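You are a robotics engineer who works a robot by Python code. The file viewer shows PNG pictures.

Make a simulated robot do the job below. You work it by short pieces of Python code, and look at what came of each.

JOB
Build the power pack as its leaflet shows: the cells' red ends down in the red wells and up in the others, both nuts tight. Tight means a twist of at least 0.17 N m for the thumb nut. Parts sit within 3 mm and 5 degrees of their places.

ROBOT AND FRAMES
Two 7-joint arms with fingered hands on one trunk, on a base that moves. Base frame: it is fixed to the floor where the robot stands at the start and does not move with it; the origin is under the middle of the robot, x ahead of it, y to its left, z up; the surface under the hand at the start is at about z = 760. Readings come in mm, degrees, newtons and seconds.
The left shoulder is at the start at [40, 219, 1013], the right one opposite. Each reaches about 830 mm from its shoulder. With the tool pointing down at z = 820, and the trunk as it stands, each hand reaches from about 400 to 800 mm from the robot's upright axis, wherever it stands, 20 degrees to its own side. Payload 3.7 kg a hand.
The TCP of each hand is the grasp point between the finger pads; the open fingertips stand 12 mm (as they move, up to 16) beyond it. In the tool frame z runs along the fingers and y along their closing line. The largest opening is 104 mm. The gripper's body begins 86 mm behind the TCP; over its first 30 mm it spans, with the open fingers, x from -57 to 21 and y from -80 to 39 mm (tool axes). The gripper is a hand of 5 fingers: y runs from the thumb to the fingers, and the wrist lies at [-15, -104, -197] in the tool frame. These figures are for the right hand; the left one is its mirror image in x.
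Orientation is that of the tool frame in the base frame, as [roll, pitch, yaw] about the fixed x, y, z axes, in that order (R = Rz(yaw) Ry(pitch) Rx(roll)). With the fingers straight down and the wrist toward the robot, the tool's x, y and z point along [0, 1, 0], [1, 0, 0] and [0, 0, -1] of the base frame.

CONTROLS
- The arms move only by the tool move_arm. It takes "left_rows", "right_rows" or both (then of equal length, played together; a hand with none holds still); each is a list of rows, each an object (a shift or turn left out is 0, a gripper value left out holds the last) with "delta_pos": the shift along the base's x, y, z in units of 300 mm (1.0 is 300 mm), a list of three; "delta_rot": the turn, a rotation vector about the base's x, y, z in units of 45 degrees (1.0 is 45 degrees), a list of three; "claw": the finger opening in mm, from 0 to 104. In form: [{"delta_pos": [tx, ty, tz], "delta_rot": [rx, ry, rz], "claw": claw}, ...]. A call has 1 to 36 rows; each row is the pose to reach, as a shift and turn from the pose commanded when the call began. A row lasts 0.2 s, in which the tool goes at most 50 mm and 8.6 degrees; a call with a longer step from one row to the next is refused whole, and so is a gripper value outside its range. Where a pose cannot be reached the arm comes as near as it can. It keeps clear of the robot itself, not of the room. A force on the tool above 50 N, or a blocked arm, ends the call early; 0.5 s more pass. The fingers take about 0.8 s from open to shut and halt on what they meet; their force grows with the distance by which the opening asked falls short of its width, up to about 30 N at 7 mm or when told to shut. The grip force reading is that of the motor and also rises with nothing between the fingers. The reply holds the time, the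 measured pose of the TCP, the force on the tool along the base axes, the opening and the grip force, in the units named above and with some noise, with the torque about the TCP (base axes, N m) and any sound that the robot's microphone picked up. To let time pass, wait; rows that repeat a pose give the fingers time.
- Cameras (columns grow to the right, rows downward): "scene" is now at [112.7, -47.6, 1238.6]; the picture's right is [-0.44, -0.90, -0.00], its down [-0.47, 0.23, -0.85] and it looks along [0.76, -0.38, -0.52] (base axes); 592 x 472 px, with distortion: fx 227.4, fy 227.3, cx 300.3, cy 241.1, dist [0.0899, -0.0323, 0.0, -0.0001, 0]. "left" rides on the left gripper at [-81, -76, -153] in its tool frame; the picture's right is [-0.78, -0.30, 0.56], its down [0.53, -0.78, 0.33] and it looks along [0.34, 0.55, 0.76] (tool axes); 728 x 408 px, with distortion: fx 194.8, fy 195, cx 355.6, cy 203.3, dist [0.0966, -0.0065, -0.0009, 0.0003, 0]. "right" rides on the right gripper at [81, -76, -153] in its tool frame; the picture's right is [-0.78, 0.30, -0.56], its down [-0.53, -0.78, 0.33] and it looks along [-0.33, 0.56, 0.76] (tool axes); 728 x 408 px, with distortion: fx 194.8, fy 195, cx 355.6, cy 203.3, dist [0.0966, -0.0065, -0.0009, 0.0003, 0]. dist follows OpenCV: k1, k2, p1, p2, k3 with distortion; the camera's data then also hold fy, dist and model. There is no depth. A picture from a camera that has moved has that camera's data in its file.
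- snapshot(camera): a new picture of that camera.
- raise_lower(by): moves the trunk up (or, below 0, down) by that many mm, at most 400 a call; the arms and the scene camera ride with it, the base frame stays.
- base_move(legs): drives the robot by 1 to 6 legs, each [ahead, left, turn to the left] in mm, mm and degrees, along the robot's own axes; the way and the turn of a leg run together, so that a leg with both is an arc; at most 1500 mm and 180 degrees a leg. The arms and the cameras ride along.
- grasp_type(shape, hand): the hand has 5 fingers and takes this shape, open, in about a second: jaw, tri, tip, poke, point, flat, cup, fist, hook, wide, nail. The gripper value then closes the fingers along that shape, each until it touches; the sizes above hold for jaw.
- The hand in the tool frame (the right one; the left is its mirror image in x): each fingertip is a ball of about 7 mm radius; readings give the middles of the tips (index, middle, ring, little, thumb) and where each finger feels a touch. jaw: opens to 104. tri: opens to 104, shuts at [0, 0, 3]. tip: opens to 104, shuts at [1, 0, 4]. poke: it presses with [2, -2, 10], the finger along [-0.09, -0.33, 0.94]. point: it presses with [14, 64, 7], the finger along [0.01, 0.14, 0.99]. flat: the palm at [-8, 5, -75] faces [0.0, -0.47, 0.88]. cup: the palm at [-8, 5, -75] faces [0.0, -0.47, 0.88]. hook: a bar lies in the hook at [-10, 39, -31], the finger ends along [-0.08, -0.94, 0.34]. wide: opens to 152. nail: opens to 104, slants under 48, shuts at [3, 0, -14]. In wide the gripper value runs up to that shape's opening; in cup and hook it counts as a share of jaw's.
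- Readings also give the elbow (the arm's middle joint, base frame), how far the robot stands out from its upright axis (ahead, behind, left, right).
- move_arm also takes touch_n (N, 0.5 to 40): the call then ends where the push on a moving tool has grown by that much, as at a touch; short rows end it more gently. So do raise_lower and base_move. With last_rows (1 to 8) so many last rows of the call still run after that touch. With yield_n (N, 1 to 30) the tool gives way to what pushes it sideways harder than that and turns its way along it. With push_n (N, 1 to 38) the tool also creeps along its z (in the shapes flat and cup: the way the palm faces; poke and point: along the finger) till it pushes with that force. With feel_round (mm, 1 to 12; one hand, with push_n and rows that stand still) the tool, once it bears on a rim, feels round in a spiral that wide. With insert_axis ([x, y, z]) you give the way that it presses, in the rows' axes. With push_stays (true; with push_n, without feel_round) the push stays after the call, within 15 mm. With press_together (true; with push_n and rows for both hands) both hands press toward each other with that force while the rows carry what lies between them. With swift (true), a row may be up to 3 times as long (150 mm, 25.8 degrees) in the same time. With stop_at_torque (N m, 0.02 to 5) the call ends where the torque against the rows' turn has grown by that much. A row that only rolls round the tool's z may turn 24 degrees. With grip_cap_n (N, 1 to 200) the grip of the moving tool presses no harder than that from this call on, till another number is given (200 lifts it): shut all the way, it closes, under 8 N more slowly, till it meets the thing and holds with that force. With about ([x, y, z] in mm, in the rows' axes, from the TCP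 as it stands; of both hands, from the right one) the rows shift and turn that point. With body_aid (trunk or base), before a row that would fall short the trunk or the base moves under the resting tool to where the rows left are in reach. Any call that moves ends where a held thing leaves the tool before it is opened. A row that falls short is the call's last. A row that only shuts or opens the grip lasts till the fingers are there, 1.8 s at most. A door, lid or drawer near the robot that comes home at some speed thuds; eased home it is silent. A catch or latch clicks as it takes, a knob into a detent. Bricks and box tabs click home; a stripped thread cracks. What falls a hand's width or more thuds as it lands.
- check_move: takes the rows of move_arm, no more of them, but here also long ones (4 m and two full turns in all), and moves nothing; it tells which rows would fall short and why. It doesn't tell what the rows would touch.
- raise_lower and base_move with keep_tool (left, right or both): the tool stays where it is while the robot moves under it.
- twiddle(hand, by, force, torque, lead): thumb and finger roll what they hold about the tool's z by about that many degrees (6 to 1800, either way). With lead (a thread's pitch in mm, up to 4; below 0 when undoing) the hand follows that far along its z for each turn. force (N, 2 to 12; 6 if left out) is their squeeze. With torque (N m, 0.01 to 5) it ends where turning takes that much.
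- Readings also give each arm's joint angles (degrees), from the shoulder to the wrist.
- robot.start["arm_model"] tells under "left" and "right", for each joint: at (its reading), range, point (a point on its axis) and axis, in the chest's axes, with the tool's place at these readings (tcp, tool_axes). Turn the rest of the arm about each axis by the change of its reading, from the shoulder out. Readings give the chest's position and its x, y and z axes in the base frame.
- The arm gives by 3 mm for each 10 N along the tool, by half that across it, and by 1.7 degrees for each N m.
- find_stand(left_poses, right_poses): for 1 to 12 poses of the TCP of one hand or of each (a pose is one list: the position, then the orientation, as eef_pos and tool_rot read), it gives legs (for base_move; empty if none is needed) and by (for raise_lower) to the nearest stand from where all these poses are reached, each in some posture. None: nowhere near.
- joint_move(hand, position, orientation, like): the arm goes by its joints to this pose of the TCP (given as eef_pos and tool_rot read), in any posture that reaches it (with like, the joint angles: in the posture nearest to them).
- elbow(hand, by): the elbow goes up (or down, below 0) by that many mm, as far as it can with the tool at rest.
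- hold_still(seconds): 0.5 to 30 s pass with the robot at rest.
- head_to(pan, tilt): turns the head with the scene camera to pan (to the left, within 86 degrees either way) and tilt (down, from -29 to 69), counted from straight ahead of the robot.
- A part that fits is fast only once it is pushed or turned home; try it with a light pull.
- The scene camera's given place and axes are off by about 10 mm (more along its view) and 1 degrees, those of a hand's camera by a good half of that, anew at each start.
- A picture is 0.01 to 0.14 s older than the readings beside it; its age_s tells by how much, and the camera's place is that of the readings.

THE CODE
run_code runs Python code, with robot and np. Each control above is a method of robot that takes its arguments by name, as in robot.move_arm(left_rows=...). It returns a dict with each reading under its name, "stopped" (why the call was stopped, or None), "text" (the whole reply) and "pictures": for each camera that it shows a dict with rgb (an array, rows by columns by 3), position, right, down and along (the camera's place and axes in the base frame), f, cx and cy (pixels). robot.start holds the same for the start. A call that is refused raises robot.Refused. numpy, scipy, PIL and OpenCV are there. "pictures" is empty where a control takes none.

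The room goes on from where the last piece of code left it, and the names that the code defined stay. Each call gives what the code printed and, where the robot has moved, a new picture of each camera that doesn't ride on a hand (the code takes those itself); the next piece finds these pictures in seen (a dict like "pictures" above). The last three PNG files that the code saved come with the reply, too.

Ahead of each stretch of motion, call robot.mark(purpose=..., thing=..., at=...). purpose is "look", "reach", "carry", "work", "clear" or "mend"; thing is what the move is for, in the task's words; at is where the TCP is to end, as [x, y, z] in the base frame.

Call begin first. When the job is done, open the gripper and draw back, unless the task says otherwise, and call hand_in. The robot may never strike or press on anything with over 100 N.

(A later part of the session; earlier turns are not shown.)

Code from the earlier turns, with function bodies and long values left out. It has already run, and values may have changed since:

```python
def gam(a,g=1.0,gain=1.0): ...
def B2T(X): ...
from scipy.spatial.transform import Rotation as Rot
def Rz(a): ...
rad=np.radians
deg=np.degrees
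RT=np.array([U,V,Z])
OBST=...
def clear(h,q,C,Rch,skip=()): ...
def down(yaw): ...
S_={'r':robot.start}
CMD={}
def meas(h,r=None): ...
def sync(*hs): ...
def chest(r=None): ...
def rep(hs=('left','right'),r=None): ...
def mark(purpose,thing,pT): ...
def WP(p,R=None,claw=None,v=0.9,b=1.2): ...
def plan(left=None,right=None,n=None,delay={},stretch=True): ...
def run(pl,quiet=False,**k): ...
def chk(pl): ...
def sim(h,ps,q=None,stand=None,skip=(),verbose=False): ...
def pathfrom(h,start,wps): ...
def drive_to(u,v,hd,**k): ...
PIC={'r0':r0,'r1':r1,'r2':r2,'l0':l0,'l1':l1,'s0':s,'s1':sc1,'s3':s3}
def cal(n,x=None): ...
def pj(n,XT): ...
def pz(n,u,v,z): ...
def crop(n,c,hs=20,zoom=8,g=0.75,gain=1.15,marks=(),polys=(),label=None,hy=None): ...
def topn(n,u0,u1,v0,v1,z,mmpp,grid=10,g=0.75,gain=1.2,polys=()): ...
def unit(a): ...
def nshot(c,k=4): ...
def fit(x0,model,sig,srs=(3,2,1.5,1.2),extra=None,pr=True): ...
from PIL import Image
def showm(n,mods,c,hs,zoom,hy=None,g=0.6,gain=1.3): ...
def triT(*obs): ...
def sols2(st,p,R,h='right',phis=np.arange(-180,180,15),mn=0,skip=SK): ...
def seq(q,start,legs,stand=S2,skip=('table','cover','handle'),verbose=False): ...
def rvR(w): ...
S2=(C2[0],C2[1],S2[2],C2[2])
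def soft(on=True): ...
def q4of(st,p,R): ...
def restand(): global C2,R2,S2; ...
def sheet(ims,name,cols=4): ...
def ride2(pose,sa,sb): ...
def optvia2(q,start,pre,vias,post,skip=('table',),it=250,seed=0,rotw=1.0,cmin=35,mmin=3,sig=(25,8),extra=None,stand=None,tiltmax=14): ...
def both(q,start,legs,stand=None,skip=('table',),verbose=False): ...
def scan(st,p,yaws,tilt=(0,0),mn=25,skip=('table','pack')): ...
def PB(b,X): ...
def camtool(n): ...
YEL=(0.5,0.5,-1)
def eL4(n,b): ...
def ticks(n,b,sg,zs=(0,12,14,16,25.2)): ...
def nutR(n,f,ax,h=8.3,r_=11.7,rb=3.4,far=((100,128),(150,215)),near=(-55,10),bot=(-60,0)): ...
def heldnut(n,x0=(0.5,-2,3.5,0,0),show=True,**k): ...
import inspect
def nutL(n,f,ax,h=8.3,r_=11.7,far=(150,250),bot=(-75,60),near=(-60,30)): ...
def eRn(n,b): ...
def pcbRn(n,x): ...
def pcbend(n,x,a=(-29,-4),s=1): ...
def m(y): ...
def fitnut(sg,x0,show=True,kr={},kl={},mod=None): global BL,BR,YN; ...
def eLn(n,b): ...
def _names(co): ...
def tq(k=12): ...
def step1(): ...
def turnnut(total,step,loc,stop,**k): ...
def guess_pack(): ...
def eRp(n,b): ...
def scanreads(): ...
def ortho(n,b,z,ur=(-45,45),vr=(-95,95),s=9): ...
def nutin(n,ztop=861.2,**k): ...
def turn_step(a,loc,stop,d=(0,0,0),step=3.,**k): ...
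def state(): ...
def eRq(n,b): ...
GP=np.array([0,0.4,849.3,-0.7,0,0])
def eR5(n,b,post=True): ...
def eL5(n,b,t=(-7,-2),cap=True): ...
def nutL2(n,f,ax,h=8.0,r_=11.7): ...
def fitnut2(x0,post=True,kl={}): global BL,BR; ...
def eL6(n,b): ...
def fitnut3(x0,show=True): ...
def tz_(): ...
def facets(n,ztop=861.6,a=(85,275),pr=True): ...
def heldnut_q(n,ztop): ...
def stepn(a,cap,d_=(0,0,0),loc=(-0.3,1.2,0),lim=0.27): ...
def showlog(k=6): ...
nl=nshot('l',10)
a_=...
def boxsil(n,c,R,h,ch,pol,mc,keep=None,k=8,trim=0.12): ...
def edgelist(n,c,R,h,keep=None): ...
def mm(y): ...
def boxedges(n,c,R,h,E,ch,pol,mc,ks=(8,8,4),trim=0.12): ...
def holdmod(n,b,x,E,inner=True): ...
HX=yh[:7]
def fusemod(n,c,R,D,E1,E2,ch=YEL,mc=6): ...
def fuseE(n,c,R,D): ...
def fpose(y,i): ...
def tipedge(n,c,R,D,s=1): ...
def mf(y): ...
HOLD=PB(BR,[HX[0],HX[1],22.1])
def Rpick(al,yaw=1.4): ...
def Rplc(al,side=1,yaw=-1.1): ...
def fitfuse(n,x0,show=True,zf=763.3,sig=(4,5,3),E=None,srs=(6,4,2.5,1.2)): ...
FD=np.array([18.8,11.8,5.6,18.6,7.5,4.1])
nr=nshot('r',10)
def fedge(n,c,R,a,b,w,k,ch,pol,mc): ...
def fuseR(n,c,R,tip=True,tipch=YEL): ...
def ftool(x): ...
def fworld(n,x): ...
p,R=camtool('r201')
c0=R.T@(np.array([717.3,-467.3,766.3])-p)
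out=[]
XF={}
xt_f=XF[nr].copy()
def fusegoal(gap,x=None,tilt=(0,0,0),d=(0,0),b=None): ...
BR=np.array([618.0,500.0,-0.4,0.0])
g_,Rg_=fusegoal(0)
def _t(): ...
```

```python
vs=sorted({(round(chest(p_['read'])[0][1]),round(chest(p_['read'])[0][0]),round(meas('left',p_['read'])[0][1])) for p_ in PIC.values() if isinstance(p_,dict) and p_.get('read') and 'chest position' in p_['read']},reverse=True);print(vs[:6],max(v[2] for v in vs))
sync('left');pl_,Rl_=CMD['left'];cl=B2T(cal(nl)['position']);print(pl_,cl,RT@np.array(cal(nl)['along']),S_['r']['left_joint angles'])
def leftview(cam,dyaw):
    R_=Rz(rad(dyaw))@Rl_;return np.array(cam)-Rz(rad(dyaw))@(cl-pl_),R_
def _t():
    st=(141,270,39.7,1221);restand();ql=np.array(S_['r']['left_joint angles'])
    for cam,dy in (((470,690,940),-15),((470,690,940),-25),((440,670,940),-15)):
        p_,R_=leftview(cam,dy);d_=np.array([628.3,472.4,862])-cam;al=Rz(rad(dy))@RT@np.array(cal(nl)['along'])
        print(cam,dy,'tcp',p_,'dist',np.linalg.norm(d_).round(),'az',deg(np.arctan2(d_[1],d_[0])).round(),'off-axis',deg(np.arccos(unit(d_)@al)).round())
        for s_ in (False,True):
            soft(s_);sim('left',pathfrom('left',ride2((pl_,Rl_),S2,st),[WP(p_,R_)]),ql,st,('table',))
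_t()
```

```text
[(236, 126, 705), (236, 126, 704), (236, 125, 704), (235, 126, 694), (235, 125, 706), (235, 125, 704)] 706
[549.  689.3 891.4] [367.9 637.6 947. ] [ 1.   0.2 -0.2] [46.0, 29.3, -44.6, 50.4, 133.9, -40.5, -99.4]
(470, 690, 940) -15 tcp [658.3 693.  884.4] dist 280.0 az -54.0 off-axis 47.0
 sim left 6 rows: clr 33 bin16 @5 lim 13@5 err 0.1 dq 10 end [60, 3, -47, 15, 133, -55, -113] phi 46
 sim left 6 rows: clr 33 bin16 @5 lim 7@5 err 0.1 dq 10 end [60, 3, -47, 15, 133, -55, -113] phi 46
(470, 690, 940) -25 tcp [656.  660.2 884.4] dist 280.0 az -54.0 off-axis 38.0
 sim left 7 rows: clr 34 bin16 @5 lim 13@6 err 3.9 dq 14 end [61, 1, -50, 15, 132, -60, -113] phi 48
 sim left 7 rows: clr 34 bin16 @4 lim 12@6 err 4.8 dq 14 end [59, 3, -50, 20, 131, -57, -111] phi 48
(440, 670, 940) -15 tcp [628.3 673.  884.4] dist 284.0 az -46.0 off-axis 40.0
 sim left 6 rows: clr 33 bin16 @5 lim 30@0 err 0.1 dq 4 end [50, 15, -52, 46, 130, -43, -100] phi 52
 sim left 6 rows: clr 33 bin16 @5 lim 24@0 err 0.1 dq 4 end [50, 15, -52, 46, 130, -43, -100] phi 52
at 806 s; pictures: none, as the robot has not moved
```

```python
def _t():
    pa,Ra=CMD['right']
    pl=plan(right=[WP(pa+[0,15,35],Ra,v=.6),WP((718,-330,830),Rpick(25),v=.8),WP((715,-130,825),down(-8),v=.8)]);chk(pl);r=run(pl,quiet=True);state()
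    if not r['stopped']:
        r=drive_to(139,262,39.8,keep_tool='left');restand();rep();state()
_t()
nr=nshot('r',10)
XF[nr]=fit(xt_f,lambda x:fuseR(nr,*fworld(nr,x)),[1,1,1,8,3,3],srs=(3,2,1.2))
sheet([showm(nr,fuseR(nr,*fworld(nr,XF[nr])),(362,240),22,20,g=.55,gain=1.3)],'a.png',1)
```

```text
11 rows; every row is in reach
yaw -8.1 p [ 713.4 -130.3  824.6] w 14.9 g 2.8 F [ 0.5  0.8 -0.1] T -0.01 0.01 [-0.000] I [  2.8  15.4 -13.8] M [ -9.1  -2.4 -54.3] T [  0.8 -14.8 -15.1] [[2.3, 10.4, -10.7], None, None, None, [3.3, -9.6, -10.1]] 
t 811.5 chest [ 143.1  263.1 1221.8] hd 39.9 ['right_touch: [[2.6, 10.2, -10.1], -, -, -, [2.0, -9.2, -9.6]]']
  left [547.3 689.2 890.8] err [0. 0. 0.] [0. 0. 0.] F [ 0.2 -0.7  0.4] w 19.3 g 0.1 | q [39, 36, -57, 82, 126, -15, -84] phi 65 clr 31 bin14
  right [715.6  -7.4 824.6] err [0. 0. 0.] [0. 0. 0.] F [-0.4 -0.1 -0.8] w 14.9 g 3.2 | q [32, 102, -86, 111, 13, -36, 118] phi 137 clr 88 shirt15
yaw -7.9 p [715.6  -7.4 824.6] w 14.9 g 3.2 F [-0.1 -0.4  0.8] T 0.00 0.02 [-0.030] I [  2.8  15.4 -13.8] M [ -9.1  -2.4 -54.3] T [  0.8 -14.8 -15.1] [[2.6, 10.2, -10.1], None, None, None, [2.0, -9.2, -9.6]] 
fit [1.13, -0.88, -4.48, 5.5, -2.09, -1.47] sd [0.49, 0.56, 0.77, 2.01, 1.79, 1.56] n 26/49 med 0.07
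at 812 s; pictures: scene, a.png
```

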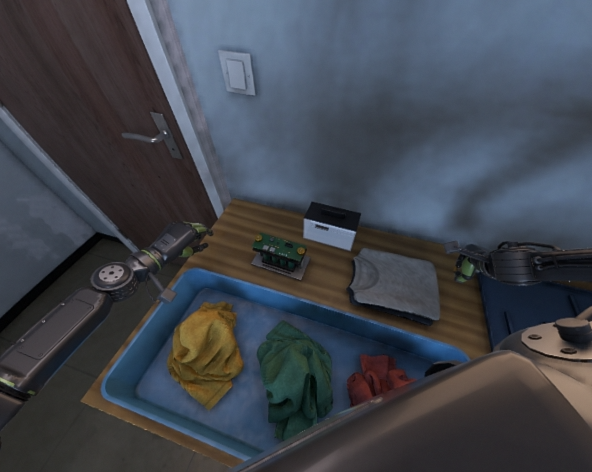

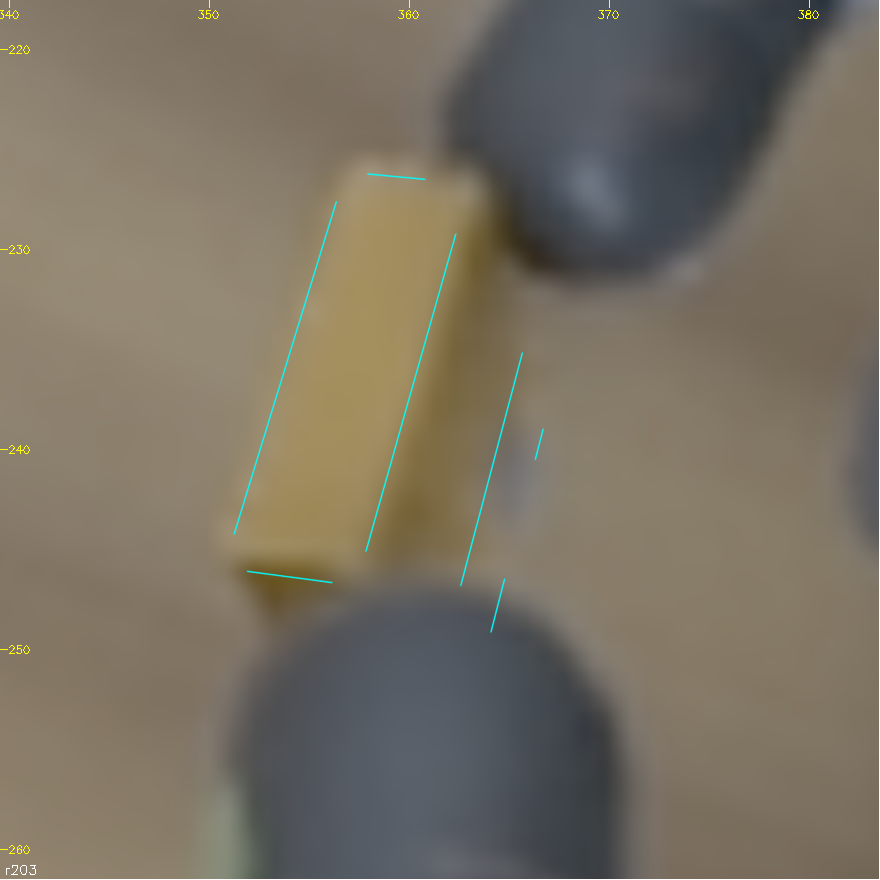

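```python
xt_f=np.array([1.0,-0.7,-4.6,6.0,-2.0,-1.2])
def _t():
    global pl_,Rl_,cl
    nl0=nshot('l',2);pl_,Rl_=CMD['left'];cl=B2T(cal(nl0)['position'])
    gh,Rh=fusegoal(10);Rm=Rot.from_rotvec(Rot.from_matrix(Rh@down(60).T).as_rotvec()*0.3).as_matrix()@down(60);print(gh)
    w=[WP((672,200,830),down(25),v=.8),WP((640,345,888),down(60),v=.8),WP((630,440,897),Rm,v=.8),WP(gh+[0,0,10],Rh,b=.4,v=.7),WP(gh,Rh,v=.3)]
    pL,RL_=leftview((440,678,942),-17)
    pl=plan(right=w,left=[WP(pL,RL_,v=.4)],stretch=False)
    for s_ in (False,True):
        soft(s_);sim('right',pl['right'],skip=('table','pack'));sim('left',pl['left'],skip=('table',))
    chk(pl);mark('carry','fuse',gh);return pl
plx=_t()
```

```text
[625.2 473.1 872. ]
 sim right 21 rows: clr 24 cover14 @20 lim 21@7 err 0.1 dq 12 end [54, 32, -62, 46, 126, -76, -36] phi 71
 sim left 21 rows: clr 31 bin14 @0 lim 33@5 err 0.0 dq 10 end [52, 14, -51, 40, 131, -48, -103] phi 51
 sim right 21 rows: clr 24 cover14 @20 lim 15@7 err 0.1 dq 12 end [54, 32, -62, 46, 126, -76, -36] phi 71
 sim left 21 rows: clr 31 bin14 @0 lim 26@5 err 0.0 dq 10 end [52, 14, -51, 40, 131, -48, -103] phi 51
21 rows; every row is in reach
at 812 s; pictures: scene
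```

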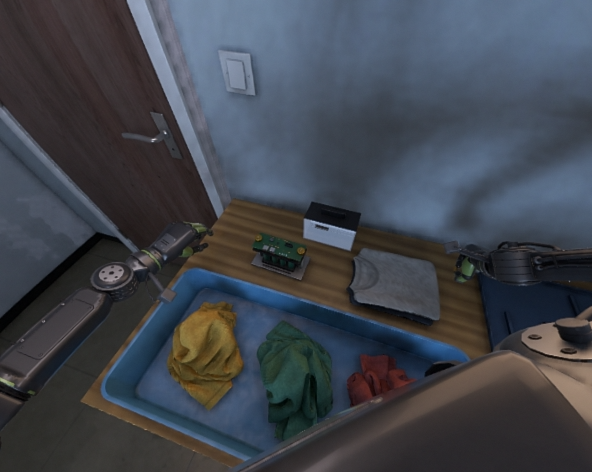

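```python
r=run(plx);state()
nr=nshot('r',10);nl=nshot('l',10)
HT=PB(BR,[HX[0],HX[1],22.1])
sheet([crop(nr,pj(nr,HT)[0]+[-3,0],32,14,g=.6,gain=1.1),crop(nl,pj(nl,HT+[0,0,10])[0],32,14,g=.6,gain=1.1),crop(nr,(364,204),200,2,g=.6),crop(nl,pj(nl,HT)[0],150,3,hy=133,g=.6)],'a.png',2)
```

```text
STOPPED: stopped in row 10 (right hand): the held thing left the tool; the commanded pose is now the measured one
t 813.9 chest [ 144.   262.4 1222.2] hd 39.9 ["left joints allow a turn about the tool's z of: [20.0, -70.0]", "right joints allow a turn about the tool's z of: [120.0, -20.0]", 'stopped in row 10 (right hand): the held thing left the tool; the commanded pose is now the measured one']
  left [626.  674.8 885.6] err [0. 0. 0.] [0. 0. 0.] F [ 0.3 -0.3 -0.2] w 19.3 g 0.1 | q [51, 14, -50, 42, 130, -48, -102] phi 51 clr 36 bin16
  right [659.  259.6 856.6] err [0. 0. 0.] [0. 0. 0.] F [ 0.   0.4 -0.2] w 4.9 g 0.0 | q [39, 81, -71, 123, 28, -47, 67] phi 102 clr 81 cover15
yaw 39.7 p [659.  259.6 856.6] w 4.9 g 0.0 F [0.3 0.3 0.2] T -0.01 0.02 [-0.000] I [  3.2   7.8 -13. ] M [ -8.4  -3.8 -46.6] T [  2.3  -9.9 -14.9] None stopped in row 10 (right hand): the held thing left the tool; the commanded pose is now the measured one
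at 814 s; pictures: scene, a.png
```

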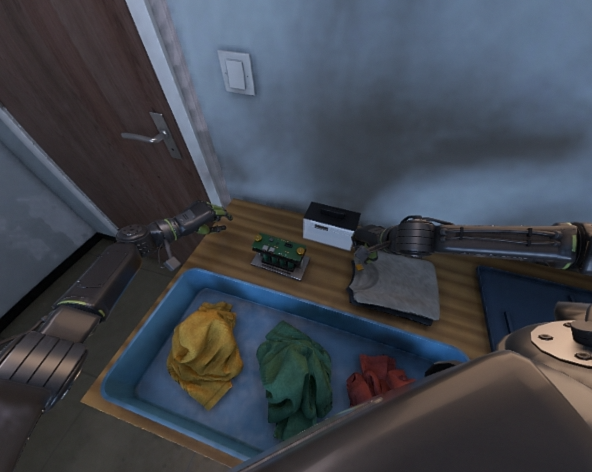

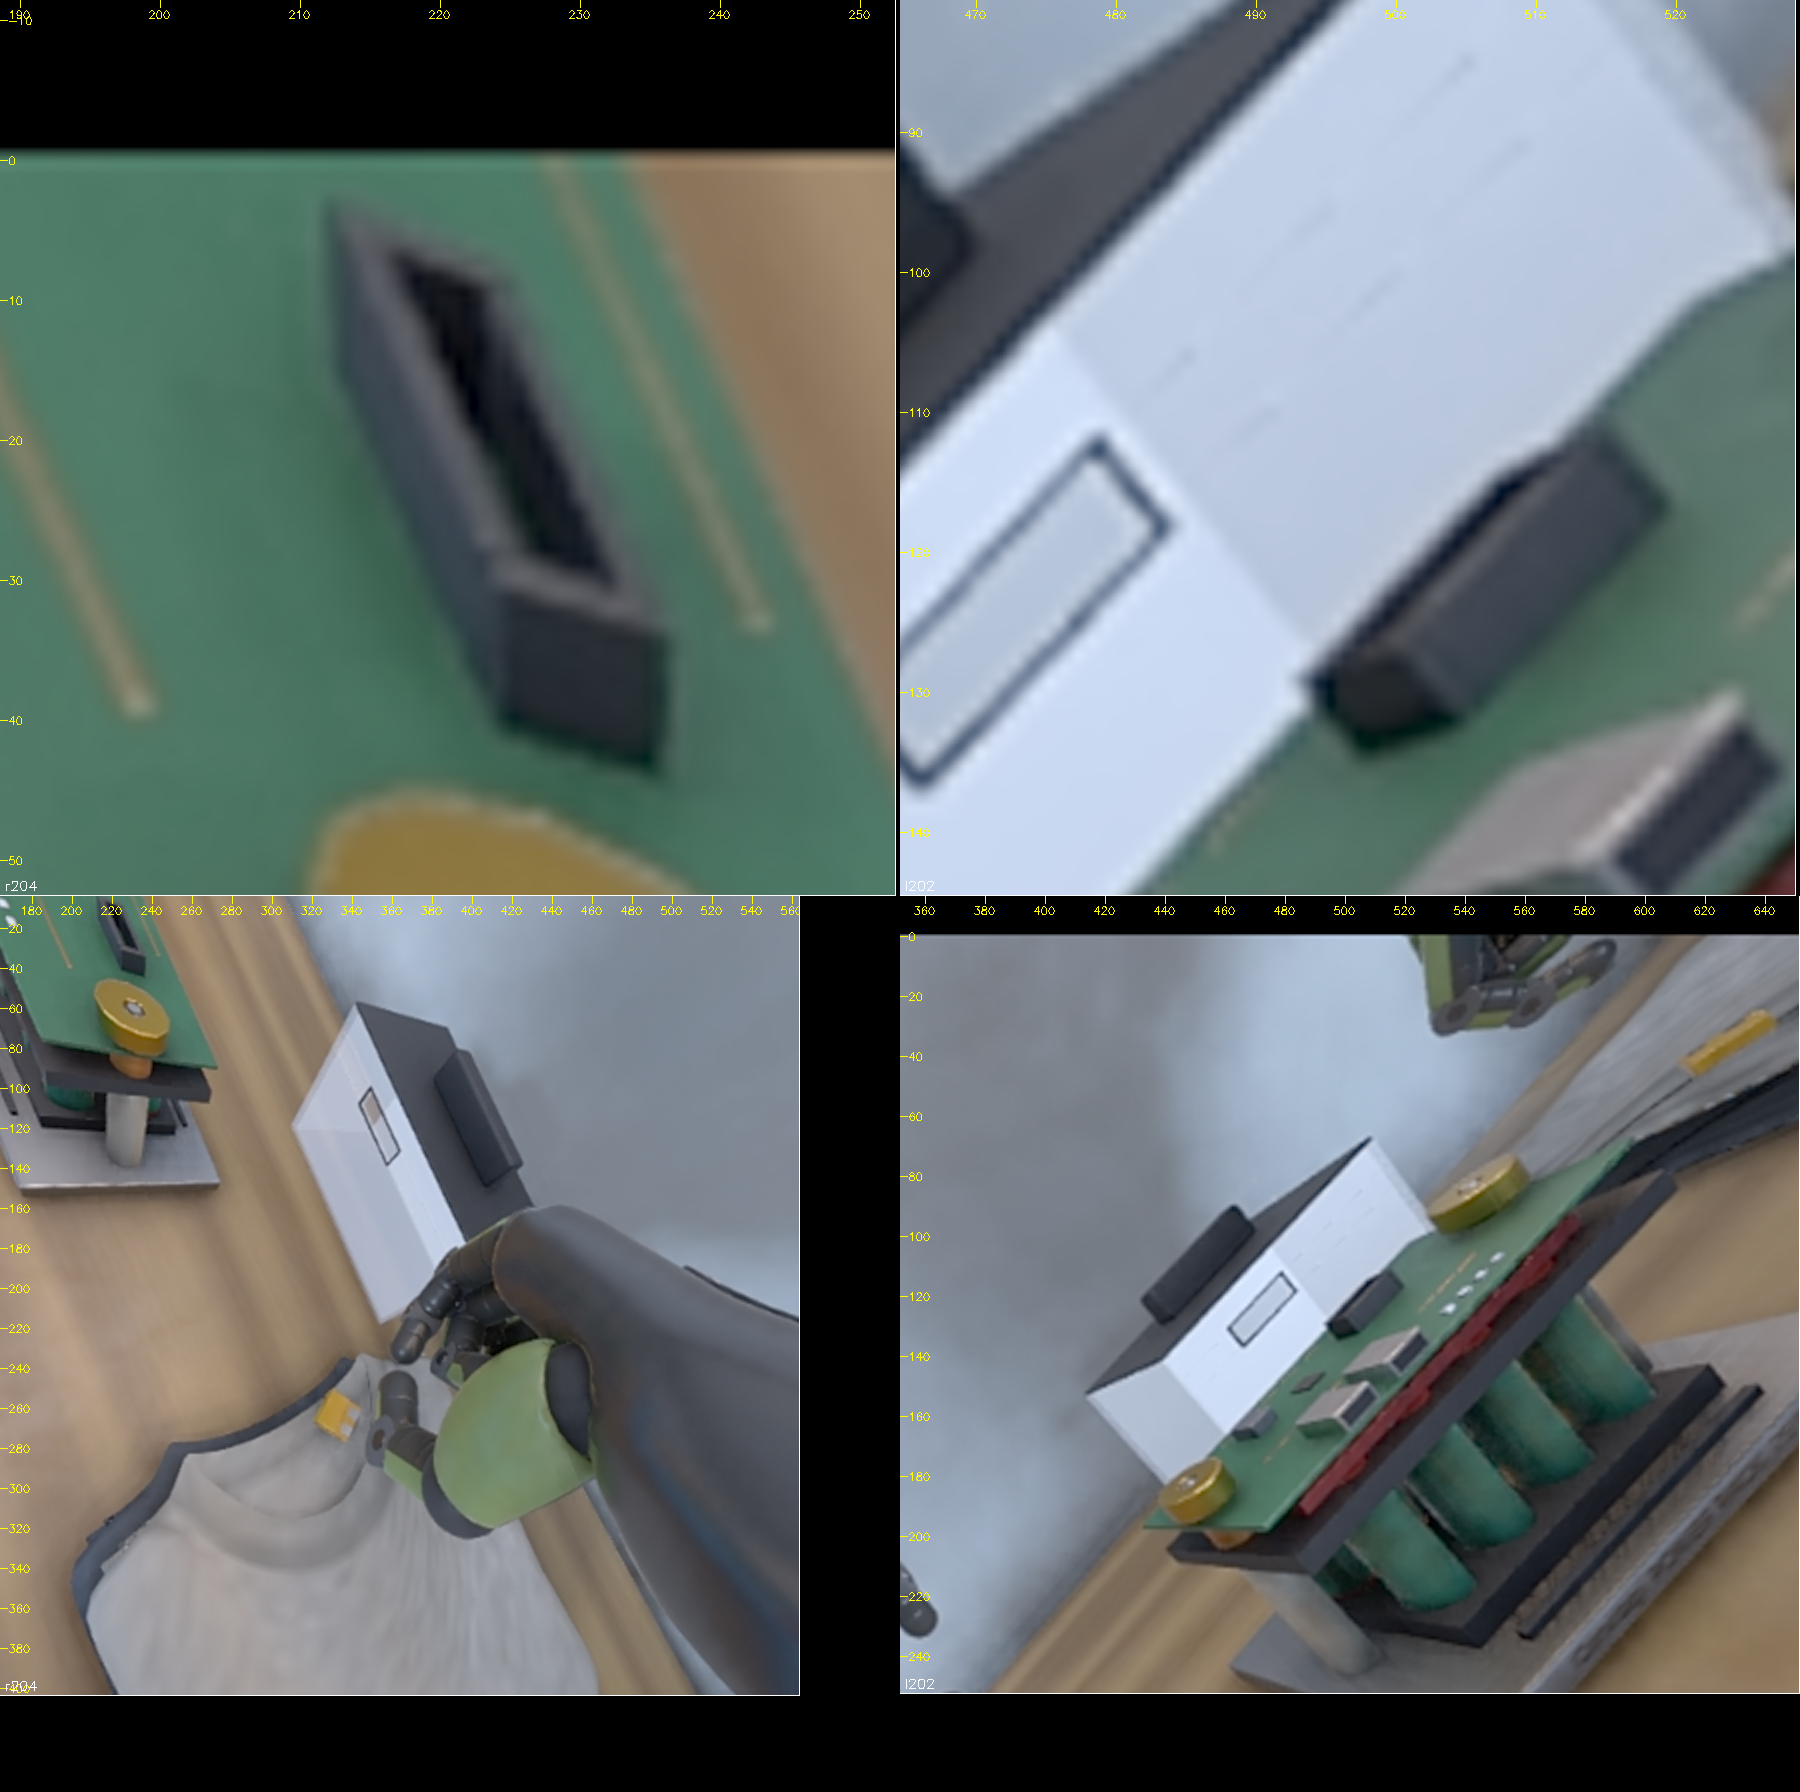

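```python
print(S_['r']['text'][-400:]);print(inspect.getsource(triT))
a_=triT([(nr,333.5,263.5),(nl,628.5,36)]);print(a_)
sheet([crop(nr,(333,263),24,18,g=.6,gain=1.1),crop(nl,(628,36),24,18,g=.6,gain=1.1),topn(nr,590,730,180,310,792,0.16,grid=10,g=.6,gain=1.1),crop(nl,(628,50),60,7,g=.6,gain=1.1)],'a.png',2)
```

```text
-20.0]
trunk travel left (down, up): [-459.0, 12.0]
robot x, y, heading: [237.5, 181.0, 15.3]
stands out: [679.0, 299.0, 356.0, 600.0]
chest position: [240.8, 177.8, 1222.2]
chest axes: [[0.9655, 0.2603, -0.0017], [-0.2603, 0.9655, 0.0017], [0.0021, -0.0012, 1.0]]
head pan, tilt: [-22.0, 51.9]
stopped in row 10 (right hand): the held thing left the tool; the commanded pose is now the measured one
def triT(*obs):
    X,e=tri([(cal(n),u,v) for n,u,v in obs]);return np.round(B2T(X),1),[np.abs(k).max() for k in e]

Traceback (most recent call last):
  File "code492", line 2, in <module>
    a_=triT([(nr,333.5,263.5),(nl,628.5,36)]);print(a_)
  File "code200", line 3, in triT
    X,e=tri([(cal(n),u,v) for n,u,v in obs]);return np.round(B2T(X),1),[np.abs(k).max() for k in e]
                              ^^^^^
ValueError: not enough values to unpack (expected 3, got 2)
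at 814 s; pictures: none, as the robot has not moved
```

```python
import inspect
print(state())
```

```text
yaw 39.7 p [659.  259.6 856.6] w 4.9 g 0.0 F [0.3 0.3 0.2] T -0.01 0.02 [-0.000] I [  3.2   7.8 -13. ] M [ -8.4  -3.8 -46.6] T [  2.3  -9.9 -14.9] None stopped in row 10 (right hand): the held thing left the tool; the commanded pose is now the measured one
(array([0.3, 0.3, 0.2]), array([-0.,  0., -0.]))
at 814 s; pictures: none, as the robot has not moved
```

```python
nr=nshot('r');nl=nshot('l');ns=nshot('s')
print(nr,nl,ns)
Image.fromarray(gam(np.asarray(PIC[nr]['rgb'],np.float32),.75,1.15).astype(np.uint8)).resize((1456,816),Image.LANCZOS).save('b.png')
Image.fromarray(gam(np.asarray(PIC[ns]['rgb'],np.float32),.75,1.15).astype(np.uint8)).resize((1480,1180),Image.LANCZOS).save('c.png')
sheet([crop(nr,(333,263),24,16),crop(nl,(628,36),24,16)],'a.png',2)
```

```text
r205 l203 s31
at 814 s; pictures: b.png, c.png, a.png
```

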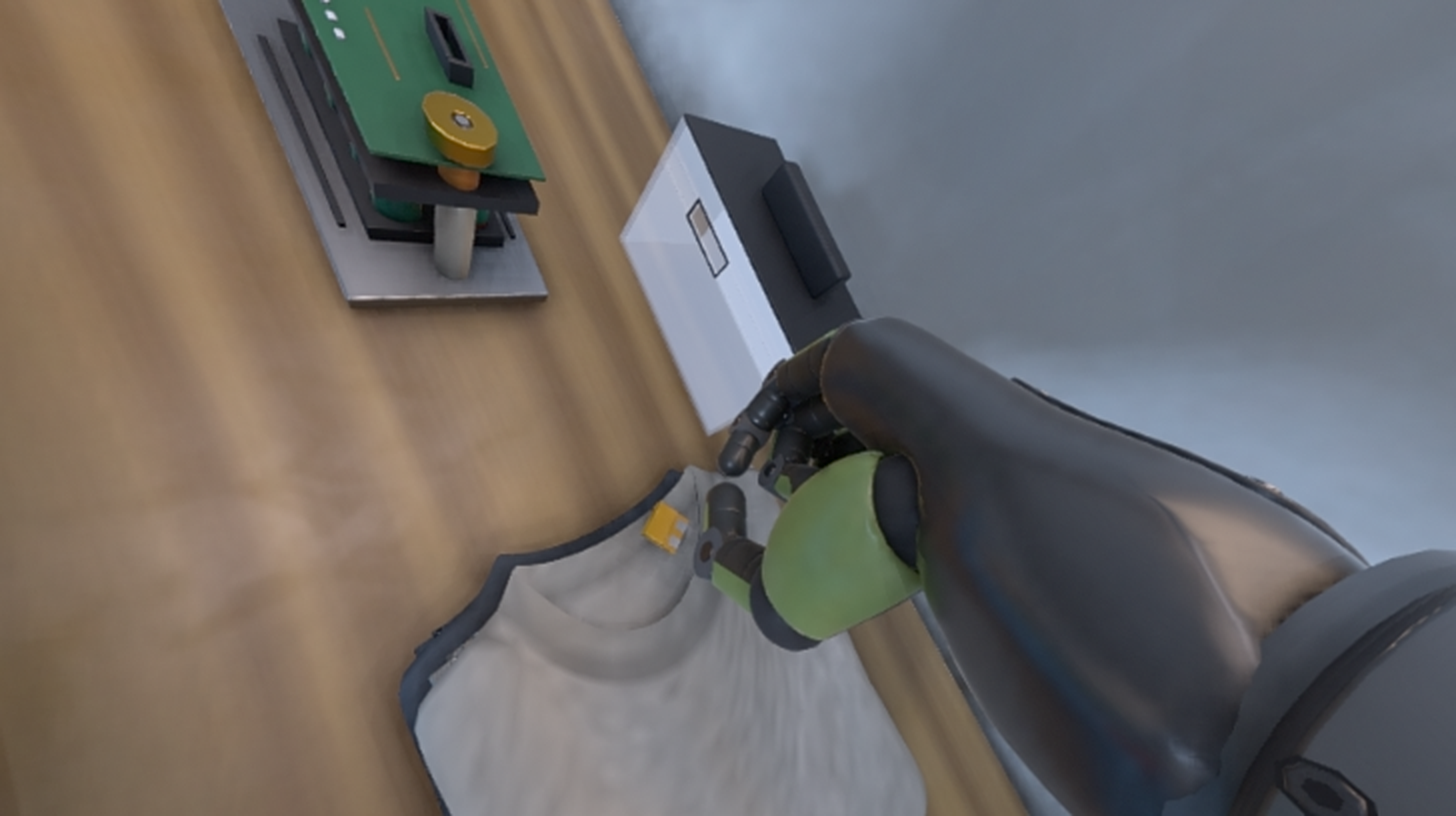

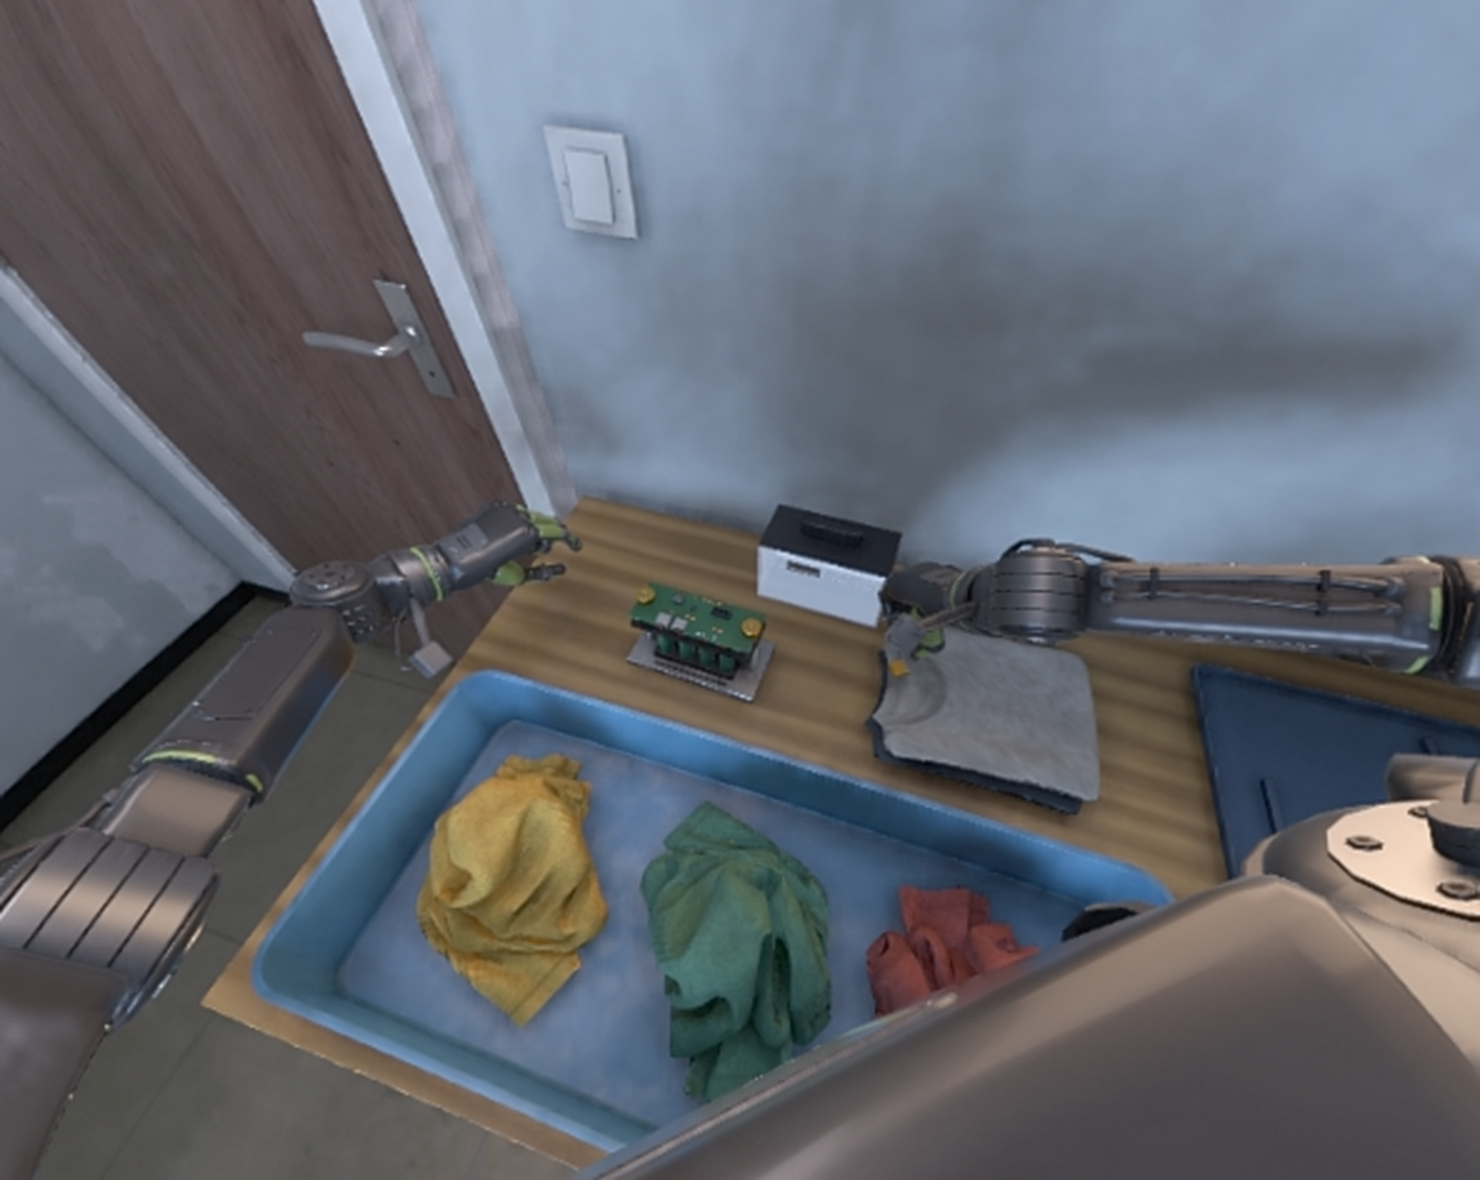

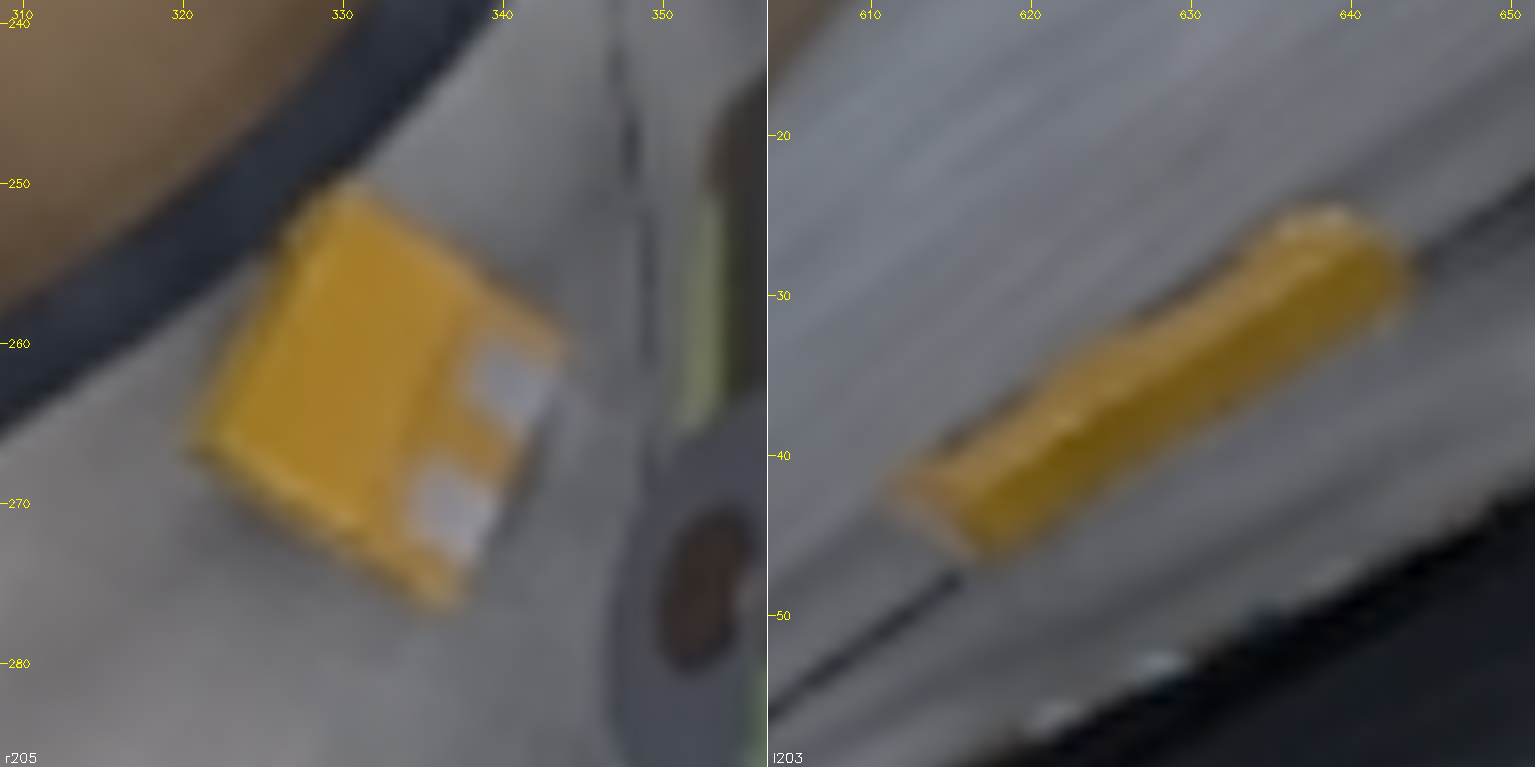

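```python
def _t():
    print(triT((nr,333,263.5),(nl,627,36)))
    for z in (780,785,790,795):
        P=[pz(nr,u,v,z) for u,v in [(330,251),(322,266.5),(336.5,276),(344,260.5)]]
        print(z,np.round(P,1).tolist(),[round(np.linalg.norm(P[i]-P[(i+1)%4]),1) for i in range(4)])
    sheet([topn(nr,600,780,170,330,790,0.2),topn(ns,600,780,170,330,790,0.2)],'a.png',2)
_t()
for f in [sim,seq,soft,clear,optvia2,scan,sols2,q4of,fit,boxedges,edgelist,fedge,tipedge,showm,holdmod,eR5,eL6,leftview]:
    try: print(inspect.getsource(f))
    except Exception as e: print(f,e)
print(OBST)
```

```text
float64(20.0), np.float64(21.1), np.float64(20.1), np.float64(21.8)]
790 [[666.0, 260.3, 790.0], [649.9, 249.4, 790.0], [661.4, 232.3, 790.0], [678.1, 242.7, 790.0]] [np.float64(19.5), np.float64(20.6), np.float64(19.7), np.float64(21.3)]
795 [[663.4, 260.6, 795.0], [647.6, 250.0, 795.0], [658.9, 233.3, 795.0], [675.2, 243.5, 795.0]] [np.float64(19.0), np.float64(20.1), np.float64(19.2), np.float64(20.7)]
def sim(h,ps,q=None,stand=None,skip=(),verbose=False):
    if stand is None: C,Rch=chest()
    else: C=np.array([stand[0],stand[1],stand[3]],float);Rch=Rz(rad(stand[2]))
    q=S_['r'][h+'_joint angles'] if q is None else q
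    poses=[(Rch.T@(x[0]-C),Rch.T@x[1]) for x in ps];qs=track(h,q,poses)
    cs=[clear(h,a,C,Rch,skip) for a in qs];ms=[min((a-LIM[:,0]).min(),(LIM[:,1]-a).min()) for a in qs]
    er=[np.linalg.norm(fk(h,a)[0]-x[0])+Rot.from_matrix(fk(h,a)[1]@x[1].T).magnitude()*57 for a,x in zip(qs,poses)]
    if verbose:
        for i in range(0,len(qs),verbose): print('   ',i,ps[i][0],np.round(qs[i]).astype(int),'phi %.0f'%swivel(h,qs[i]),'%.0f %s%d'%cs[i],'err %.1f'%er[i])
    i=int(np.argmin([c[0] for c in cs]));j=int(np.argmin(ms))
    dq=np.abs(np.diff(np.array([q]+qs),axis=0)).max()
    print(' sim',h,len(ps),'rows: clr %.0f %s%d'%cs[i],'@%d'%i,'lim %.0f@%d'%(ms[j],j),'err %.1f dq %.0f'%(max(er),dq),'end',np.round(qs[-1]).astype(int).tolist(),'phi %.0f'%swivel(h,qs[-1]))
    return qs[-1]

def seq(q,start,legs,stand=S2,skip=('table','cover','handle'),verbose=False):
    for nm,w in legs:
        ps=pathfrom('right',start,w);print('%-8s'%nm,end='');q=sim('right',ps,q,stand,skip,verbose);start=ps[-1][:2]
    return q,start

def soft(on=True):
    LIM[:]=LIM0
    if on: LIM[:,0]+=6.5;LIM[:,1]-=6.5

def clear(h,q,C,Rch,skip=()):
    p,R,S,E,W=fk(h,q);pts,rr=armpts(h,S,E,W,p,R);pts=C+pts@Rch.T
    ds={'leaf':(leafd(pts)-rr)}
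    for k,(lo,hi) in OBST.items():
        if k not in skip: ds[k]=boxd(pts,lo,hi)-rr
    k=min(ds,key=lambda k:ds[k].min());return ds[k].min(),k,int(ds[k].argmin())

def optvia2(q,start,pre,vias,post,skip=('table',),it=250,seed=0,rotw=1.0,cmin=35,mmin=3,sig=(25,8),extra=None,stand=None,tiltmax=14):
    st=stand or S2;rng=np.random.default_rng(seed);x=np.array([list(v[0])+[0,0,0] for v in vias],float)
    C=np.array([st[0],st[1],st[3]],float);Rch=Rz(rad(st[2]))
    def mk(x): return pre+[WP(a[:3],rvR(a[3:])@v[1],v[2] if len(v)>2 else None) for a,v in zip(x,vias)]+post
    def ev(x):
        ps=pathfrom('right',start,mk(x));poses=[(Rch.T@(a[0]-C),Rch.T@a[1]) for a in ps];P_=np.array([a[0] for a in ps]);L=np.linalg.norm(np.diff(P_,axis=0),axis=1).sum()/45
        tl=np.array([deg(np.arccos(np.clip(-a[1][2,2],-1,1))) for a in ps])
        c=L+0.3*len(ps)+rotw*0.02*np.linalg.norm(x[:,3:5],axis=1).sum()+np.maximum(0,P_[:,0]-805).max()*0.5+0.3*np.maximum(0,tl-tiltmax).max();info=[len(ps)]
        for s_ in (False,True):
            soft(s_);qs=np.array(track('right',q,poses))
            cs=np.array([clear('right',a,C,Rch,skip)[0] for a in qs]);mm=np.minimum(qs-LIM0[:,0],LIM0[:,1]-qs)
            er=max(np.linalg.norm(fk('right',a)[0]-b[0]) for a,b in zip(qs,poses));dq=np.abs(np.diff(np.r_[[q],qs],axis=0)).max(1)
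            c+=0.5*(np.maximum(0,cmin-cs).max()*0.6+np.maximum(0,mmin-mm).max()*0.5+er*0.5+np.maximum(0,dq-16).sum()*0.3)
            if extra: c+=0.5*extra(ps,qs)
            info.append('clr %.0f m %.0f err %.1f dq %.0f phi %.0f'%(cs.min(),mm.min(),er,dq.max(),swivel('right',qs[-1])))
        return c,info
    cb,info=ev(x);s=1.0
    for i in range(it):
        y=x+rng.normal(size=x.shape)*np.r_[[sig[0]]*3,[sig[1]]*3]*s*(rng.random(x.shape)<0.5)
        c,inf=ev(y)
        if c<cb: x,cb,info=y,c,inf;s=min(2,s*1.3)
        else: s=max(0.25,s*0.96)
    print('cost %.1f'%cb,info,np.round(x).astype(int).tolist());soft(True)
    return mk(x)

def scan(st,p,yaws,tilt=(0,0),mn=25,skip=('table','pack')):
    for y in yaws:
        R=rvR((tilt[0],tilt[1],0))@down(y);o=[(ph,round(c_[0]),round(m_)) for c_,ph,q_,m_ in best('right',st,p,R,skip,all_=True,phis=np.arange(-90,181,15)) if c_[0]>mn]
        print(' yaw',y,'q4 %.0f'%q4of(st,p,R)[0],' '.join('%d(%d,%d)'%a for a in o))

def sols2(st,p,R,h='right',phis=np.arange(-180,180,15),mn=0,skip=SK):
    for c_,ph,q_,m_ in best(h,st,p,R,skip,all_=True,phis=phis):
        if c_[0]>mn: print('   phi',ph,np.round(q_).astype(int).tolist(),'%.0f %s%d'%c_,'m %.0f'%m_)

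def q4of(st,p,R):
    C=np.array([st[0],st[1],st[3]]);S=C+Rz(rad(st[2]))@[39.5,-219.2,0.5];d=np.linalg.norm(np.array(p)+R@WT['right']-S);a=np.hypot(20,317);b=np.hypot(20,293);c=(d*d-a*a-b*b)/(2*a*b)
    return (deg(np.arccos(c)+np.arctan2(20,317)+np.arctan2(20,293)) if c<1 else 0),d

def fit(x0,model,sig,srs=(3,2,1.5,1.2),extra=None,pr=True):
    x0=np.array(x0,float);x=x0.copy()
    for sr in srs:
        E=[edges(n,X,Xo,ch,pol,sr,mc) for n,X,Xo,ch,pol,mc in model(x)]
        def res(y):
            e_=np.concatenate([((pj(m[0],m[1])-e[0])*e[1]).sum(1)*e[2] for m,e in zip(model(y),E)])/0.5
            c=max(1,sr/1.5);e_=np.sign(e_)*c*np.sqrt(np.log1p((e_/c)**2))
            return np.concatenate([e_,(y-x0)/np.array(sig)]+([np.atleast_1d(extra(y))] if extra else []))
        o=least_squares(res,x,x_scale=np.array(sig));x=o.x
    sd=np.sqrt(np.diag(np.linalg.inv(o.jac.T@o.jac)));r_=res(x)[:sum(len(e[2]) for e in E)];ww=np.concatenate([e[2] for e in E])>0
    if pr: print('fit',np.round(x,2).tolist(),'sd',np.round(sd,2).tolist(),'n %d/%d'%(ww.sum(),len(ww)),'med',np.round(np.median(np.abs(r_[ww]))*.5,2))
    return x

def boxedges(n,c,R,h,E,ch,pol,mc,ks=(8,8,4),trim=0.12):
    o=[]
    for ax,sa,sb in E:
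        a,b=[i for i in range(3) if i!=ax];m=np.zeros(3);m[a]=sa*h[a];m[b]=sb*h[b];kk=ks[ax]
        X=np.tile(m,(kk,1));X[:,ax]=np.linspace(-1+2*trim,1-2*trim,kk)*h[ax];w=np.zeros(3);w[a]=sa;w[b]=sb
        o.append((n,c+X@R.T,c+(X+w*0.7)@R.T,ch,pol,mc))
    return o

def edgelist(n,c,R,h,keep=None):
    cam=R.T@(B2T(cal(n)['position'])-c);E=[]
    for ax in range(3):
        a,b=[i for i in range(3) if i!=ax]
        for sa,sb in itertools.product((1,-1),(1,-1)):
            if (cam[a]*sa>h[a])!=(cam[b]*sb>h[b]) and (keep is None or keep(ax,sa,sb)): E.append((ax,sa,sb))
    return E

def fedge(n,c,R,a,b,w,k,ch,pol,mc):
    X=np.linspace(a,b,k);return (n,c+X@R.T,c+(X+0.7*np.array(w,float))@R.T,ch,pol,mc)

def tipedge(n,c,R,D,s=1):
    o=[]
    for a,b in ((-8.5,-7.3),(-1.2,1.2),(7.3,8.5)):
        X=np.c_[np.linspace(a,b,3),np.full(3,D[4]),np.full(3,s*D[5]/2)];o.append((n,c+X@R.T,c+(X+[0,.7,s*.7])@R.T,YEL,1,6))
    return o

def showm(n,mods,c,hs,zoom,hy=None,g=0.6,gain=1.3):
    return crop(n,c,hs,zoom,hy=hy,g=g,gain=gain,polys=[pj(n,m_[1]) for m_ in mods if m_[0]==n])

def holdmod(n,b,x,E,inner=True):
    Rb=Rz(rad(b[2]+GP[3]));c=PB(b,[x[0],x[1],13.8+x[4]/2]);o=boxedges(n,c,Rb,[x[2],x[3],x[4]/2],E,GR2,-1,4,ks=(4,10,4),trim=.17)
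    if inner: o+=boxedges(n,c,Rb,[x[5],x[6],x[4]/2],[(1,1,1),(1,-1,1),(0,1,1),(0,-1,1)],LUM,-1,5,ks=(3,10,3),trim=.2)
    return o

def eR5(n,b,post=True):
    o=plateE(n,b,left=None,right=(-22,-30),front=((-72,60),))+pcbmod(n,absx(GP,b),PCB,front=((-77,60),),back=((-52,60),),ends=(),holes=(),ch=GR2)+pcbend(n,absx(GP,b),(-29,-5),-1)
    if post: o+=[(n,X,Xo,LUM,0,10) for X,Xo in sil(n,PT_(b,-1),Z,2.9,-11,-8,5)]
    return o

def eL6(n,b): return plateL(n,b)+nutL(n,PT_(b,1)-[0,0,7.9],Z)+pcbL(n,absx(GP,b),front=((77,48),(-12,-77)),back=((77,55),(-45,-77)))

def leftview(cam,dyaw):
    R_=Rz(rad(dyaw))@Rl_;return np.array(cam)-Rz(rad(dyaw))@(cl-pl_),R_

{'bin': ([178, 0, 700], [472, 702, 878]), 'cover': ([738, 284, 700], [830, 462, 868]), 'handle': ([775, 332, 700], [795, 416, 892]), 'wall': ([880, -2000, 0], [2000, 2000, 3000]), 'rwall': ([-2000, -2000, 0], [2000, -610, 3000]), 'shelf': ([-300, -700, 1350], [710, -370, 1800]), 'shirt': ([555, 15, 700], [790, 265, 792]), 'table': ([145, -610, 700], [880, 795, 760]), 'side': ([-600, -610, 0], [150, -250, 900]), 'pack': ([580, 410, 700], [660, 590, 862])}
at 814 s; pictures: a.png
```

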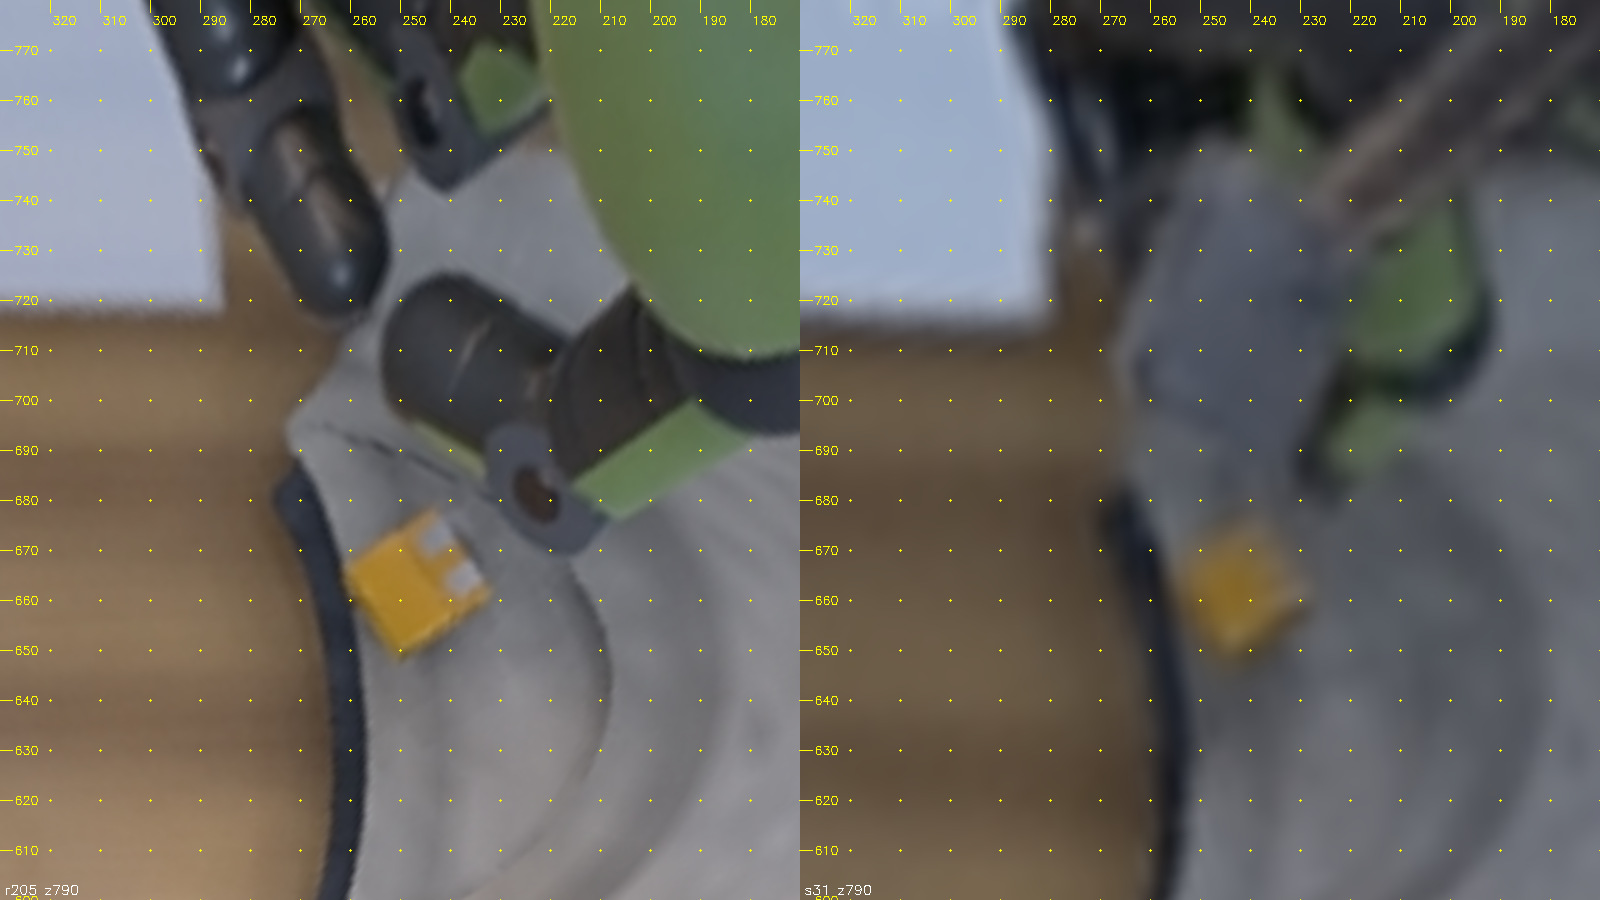

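```python
def _t():
    print(triT((nr,333,263.5),(nl,627,36)))
    print(triT((nr,330,251),(nl,643,28)),triT((nr,322,266.5),(nl,616,45)),triT((nr,336.5,276),(nl,611,42)),triT((nr,344,260.5),(nl,637,24.5)))
    print(xt_f, list(PIC.keys())[-14:])
    import glob;print(sorted(glob.glob('*.png')))
    ims=[]
    for n in ['r199','r200','r201','r202','r203','r204']:
        ims.append(crop(n,(364,240),50,6,g=.6,gain=1.3))
    sheet(ims,'a.png',3)
_t()
```

```text
(array([656.8, 247.5, 801.3]), [np.float64(0.5), np.float64(1.0)])
(array([647.5, 259.3, 807.4]), [np.float64(6.5), np.float64(13.4)]) (array([654.9, 252.6, 797. ]), [np.float64(5.7), np.float64(11.5)]) (array([665.6, 236.1, 798.4]), [np.float64(5.7), np.float64(10.9)]) (array([656.8, 244. , 810.1]), [np.float64(6.2), np.float64(12.6)])
[ 1.  -0.7 -4.6  6.  -2.  -1.2] ['l199', 'r198', 'l200', 'r199', 'r200', 'r201', 'r202', 'r203', 'l201', 'r204', 'l202', 'r205', 'l203', 's31']
['a.png', 'b.png', 'c.png', 'l.png', 'r.png', 's.png']
at 814 s; pictures: a.png
```

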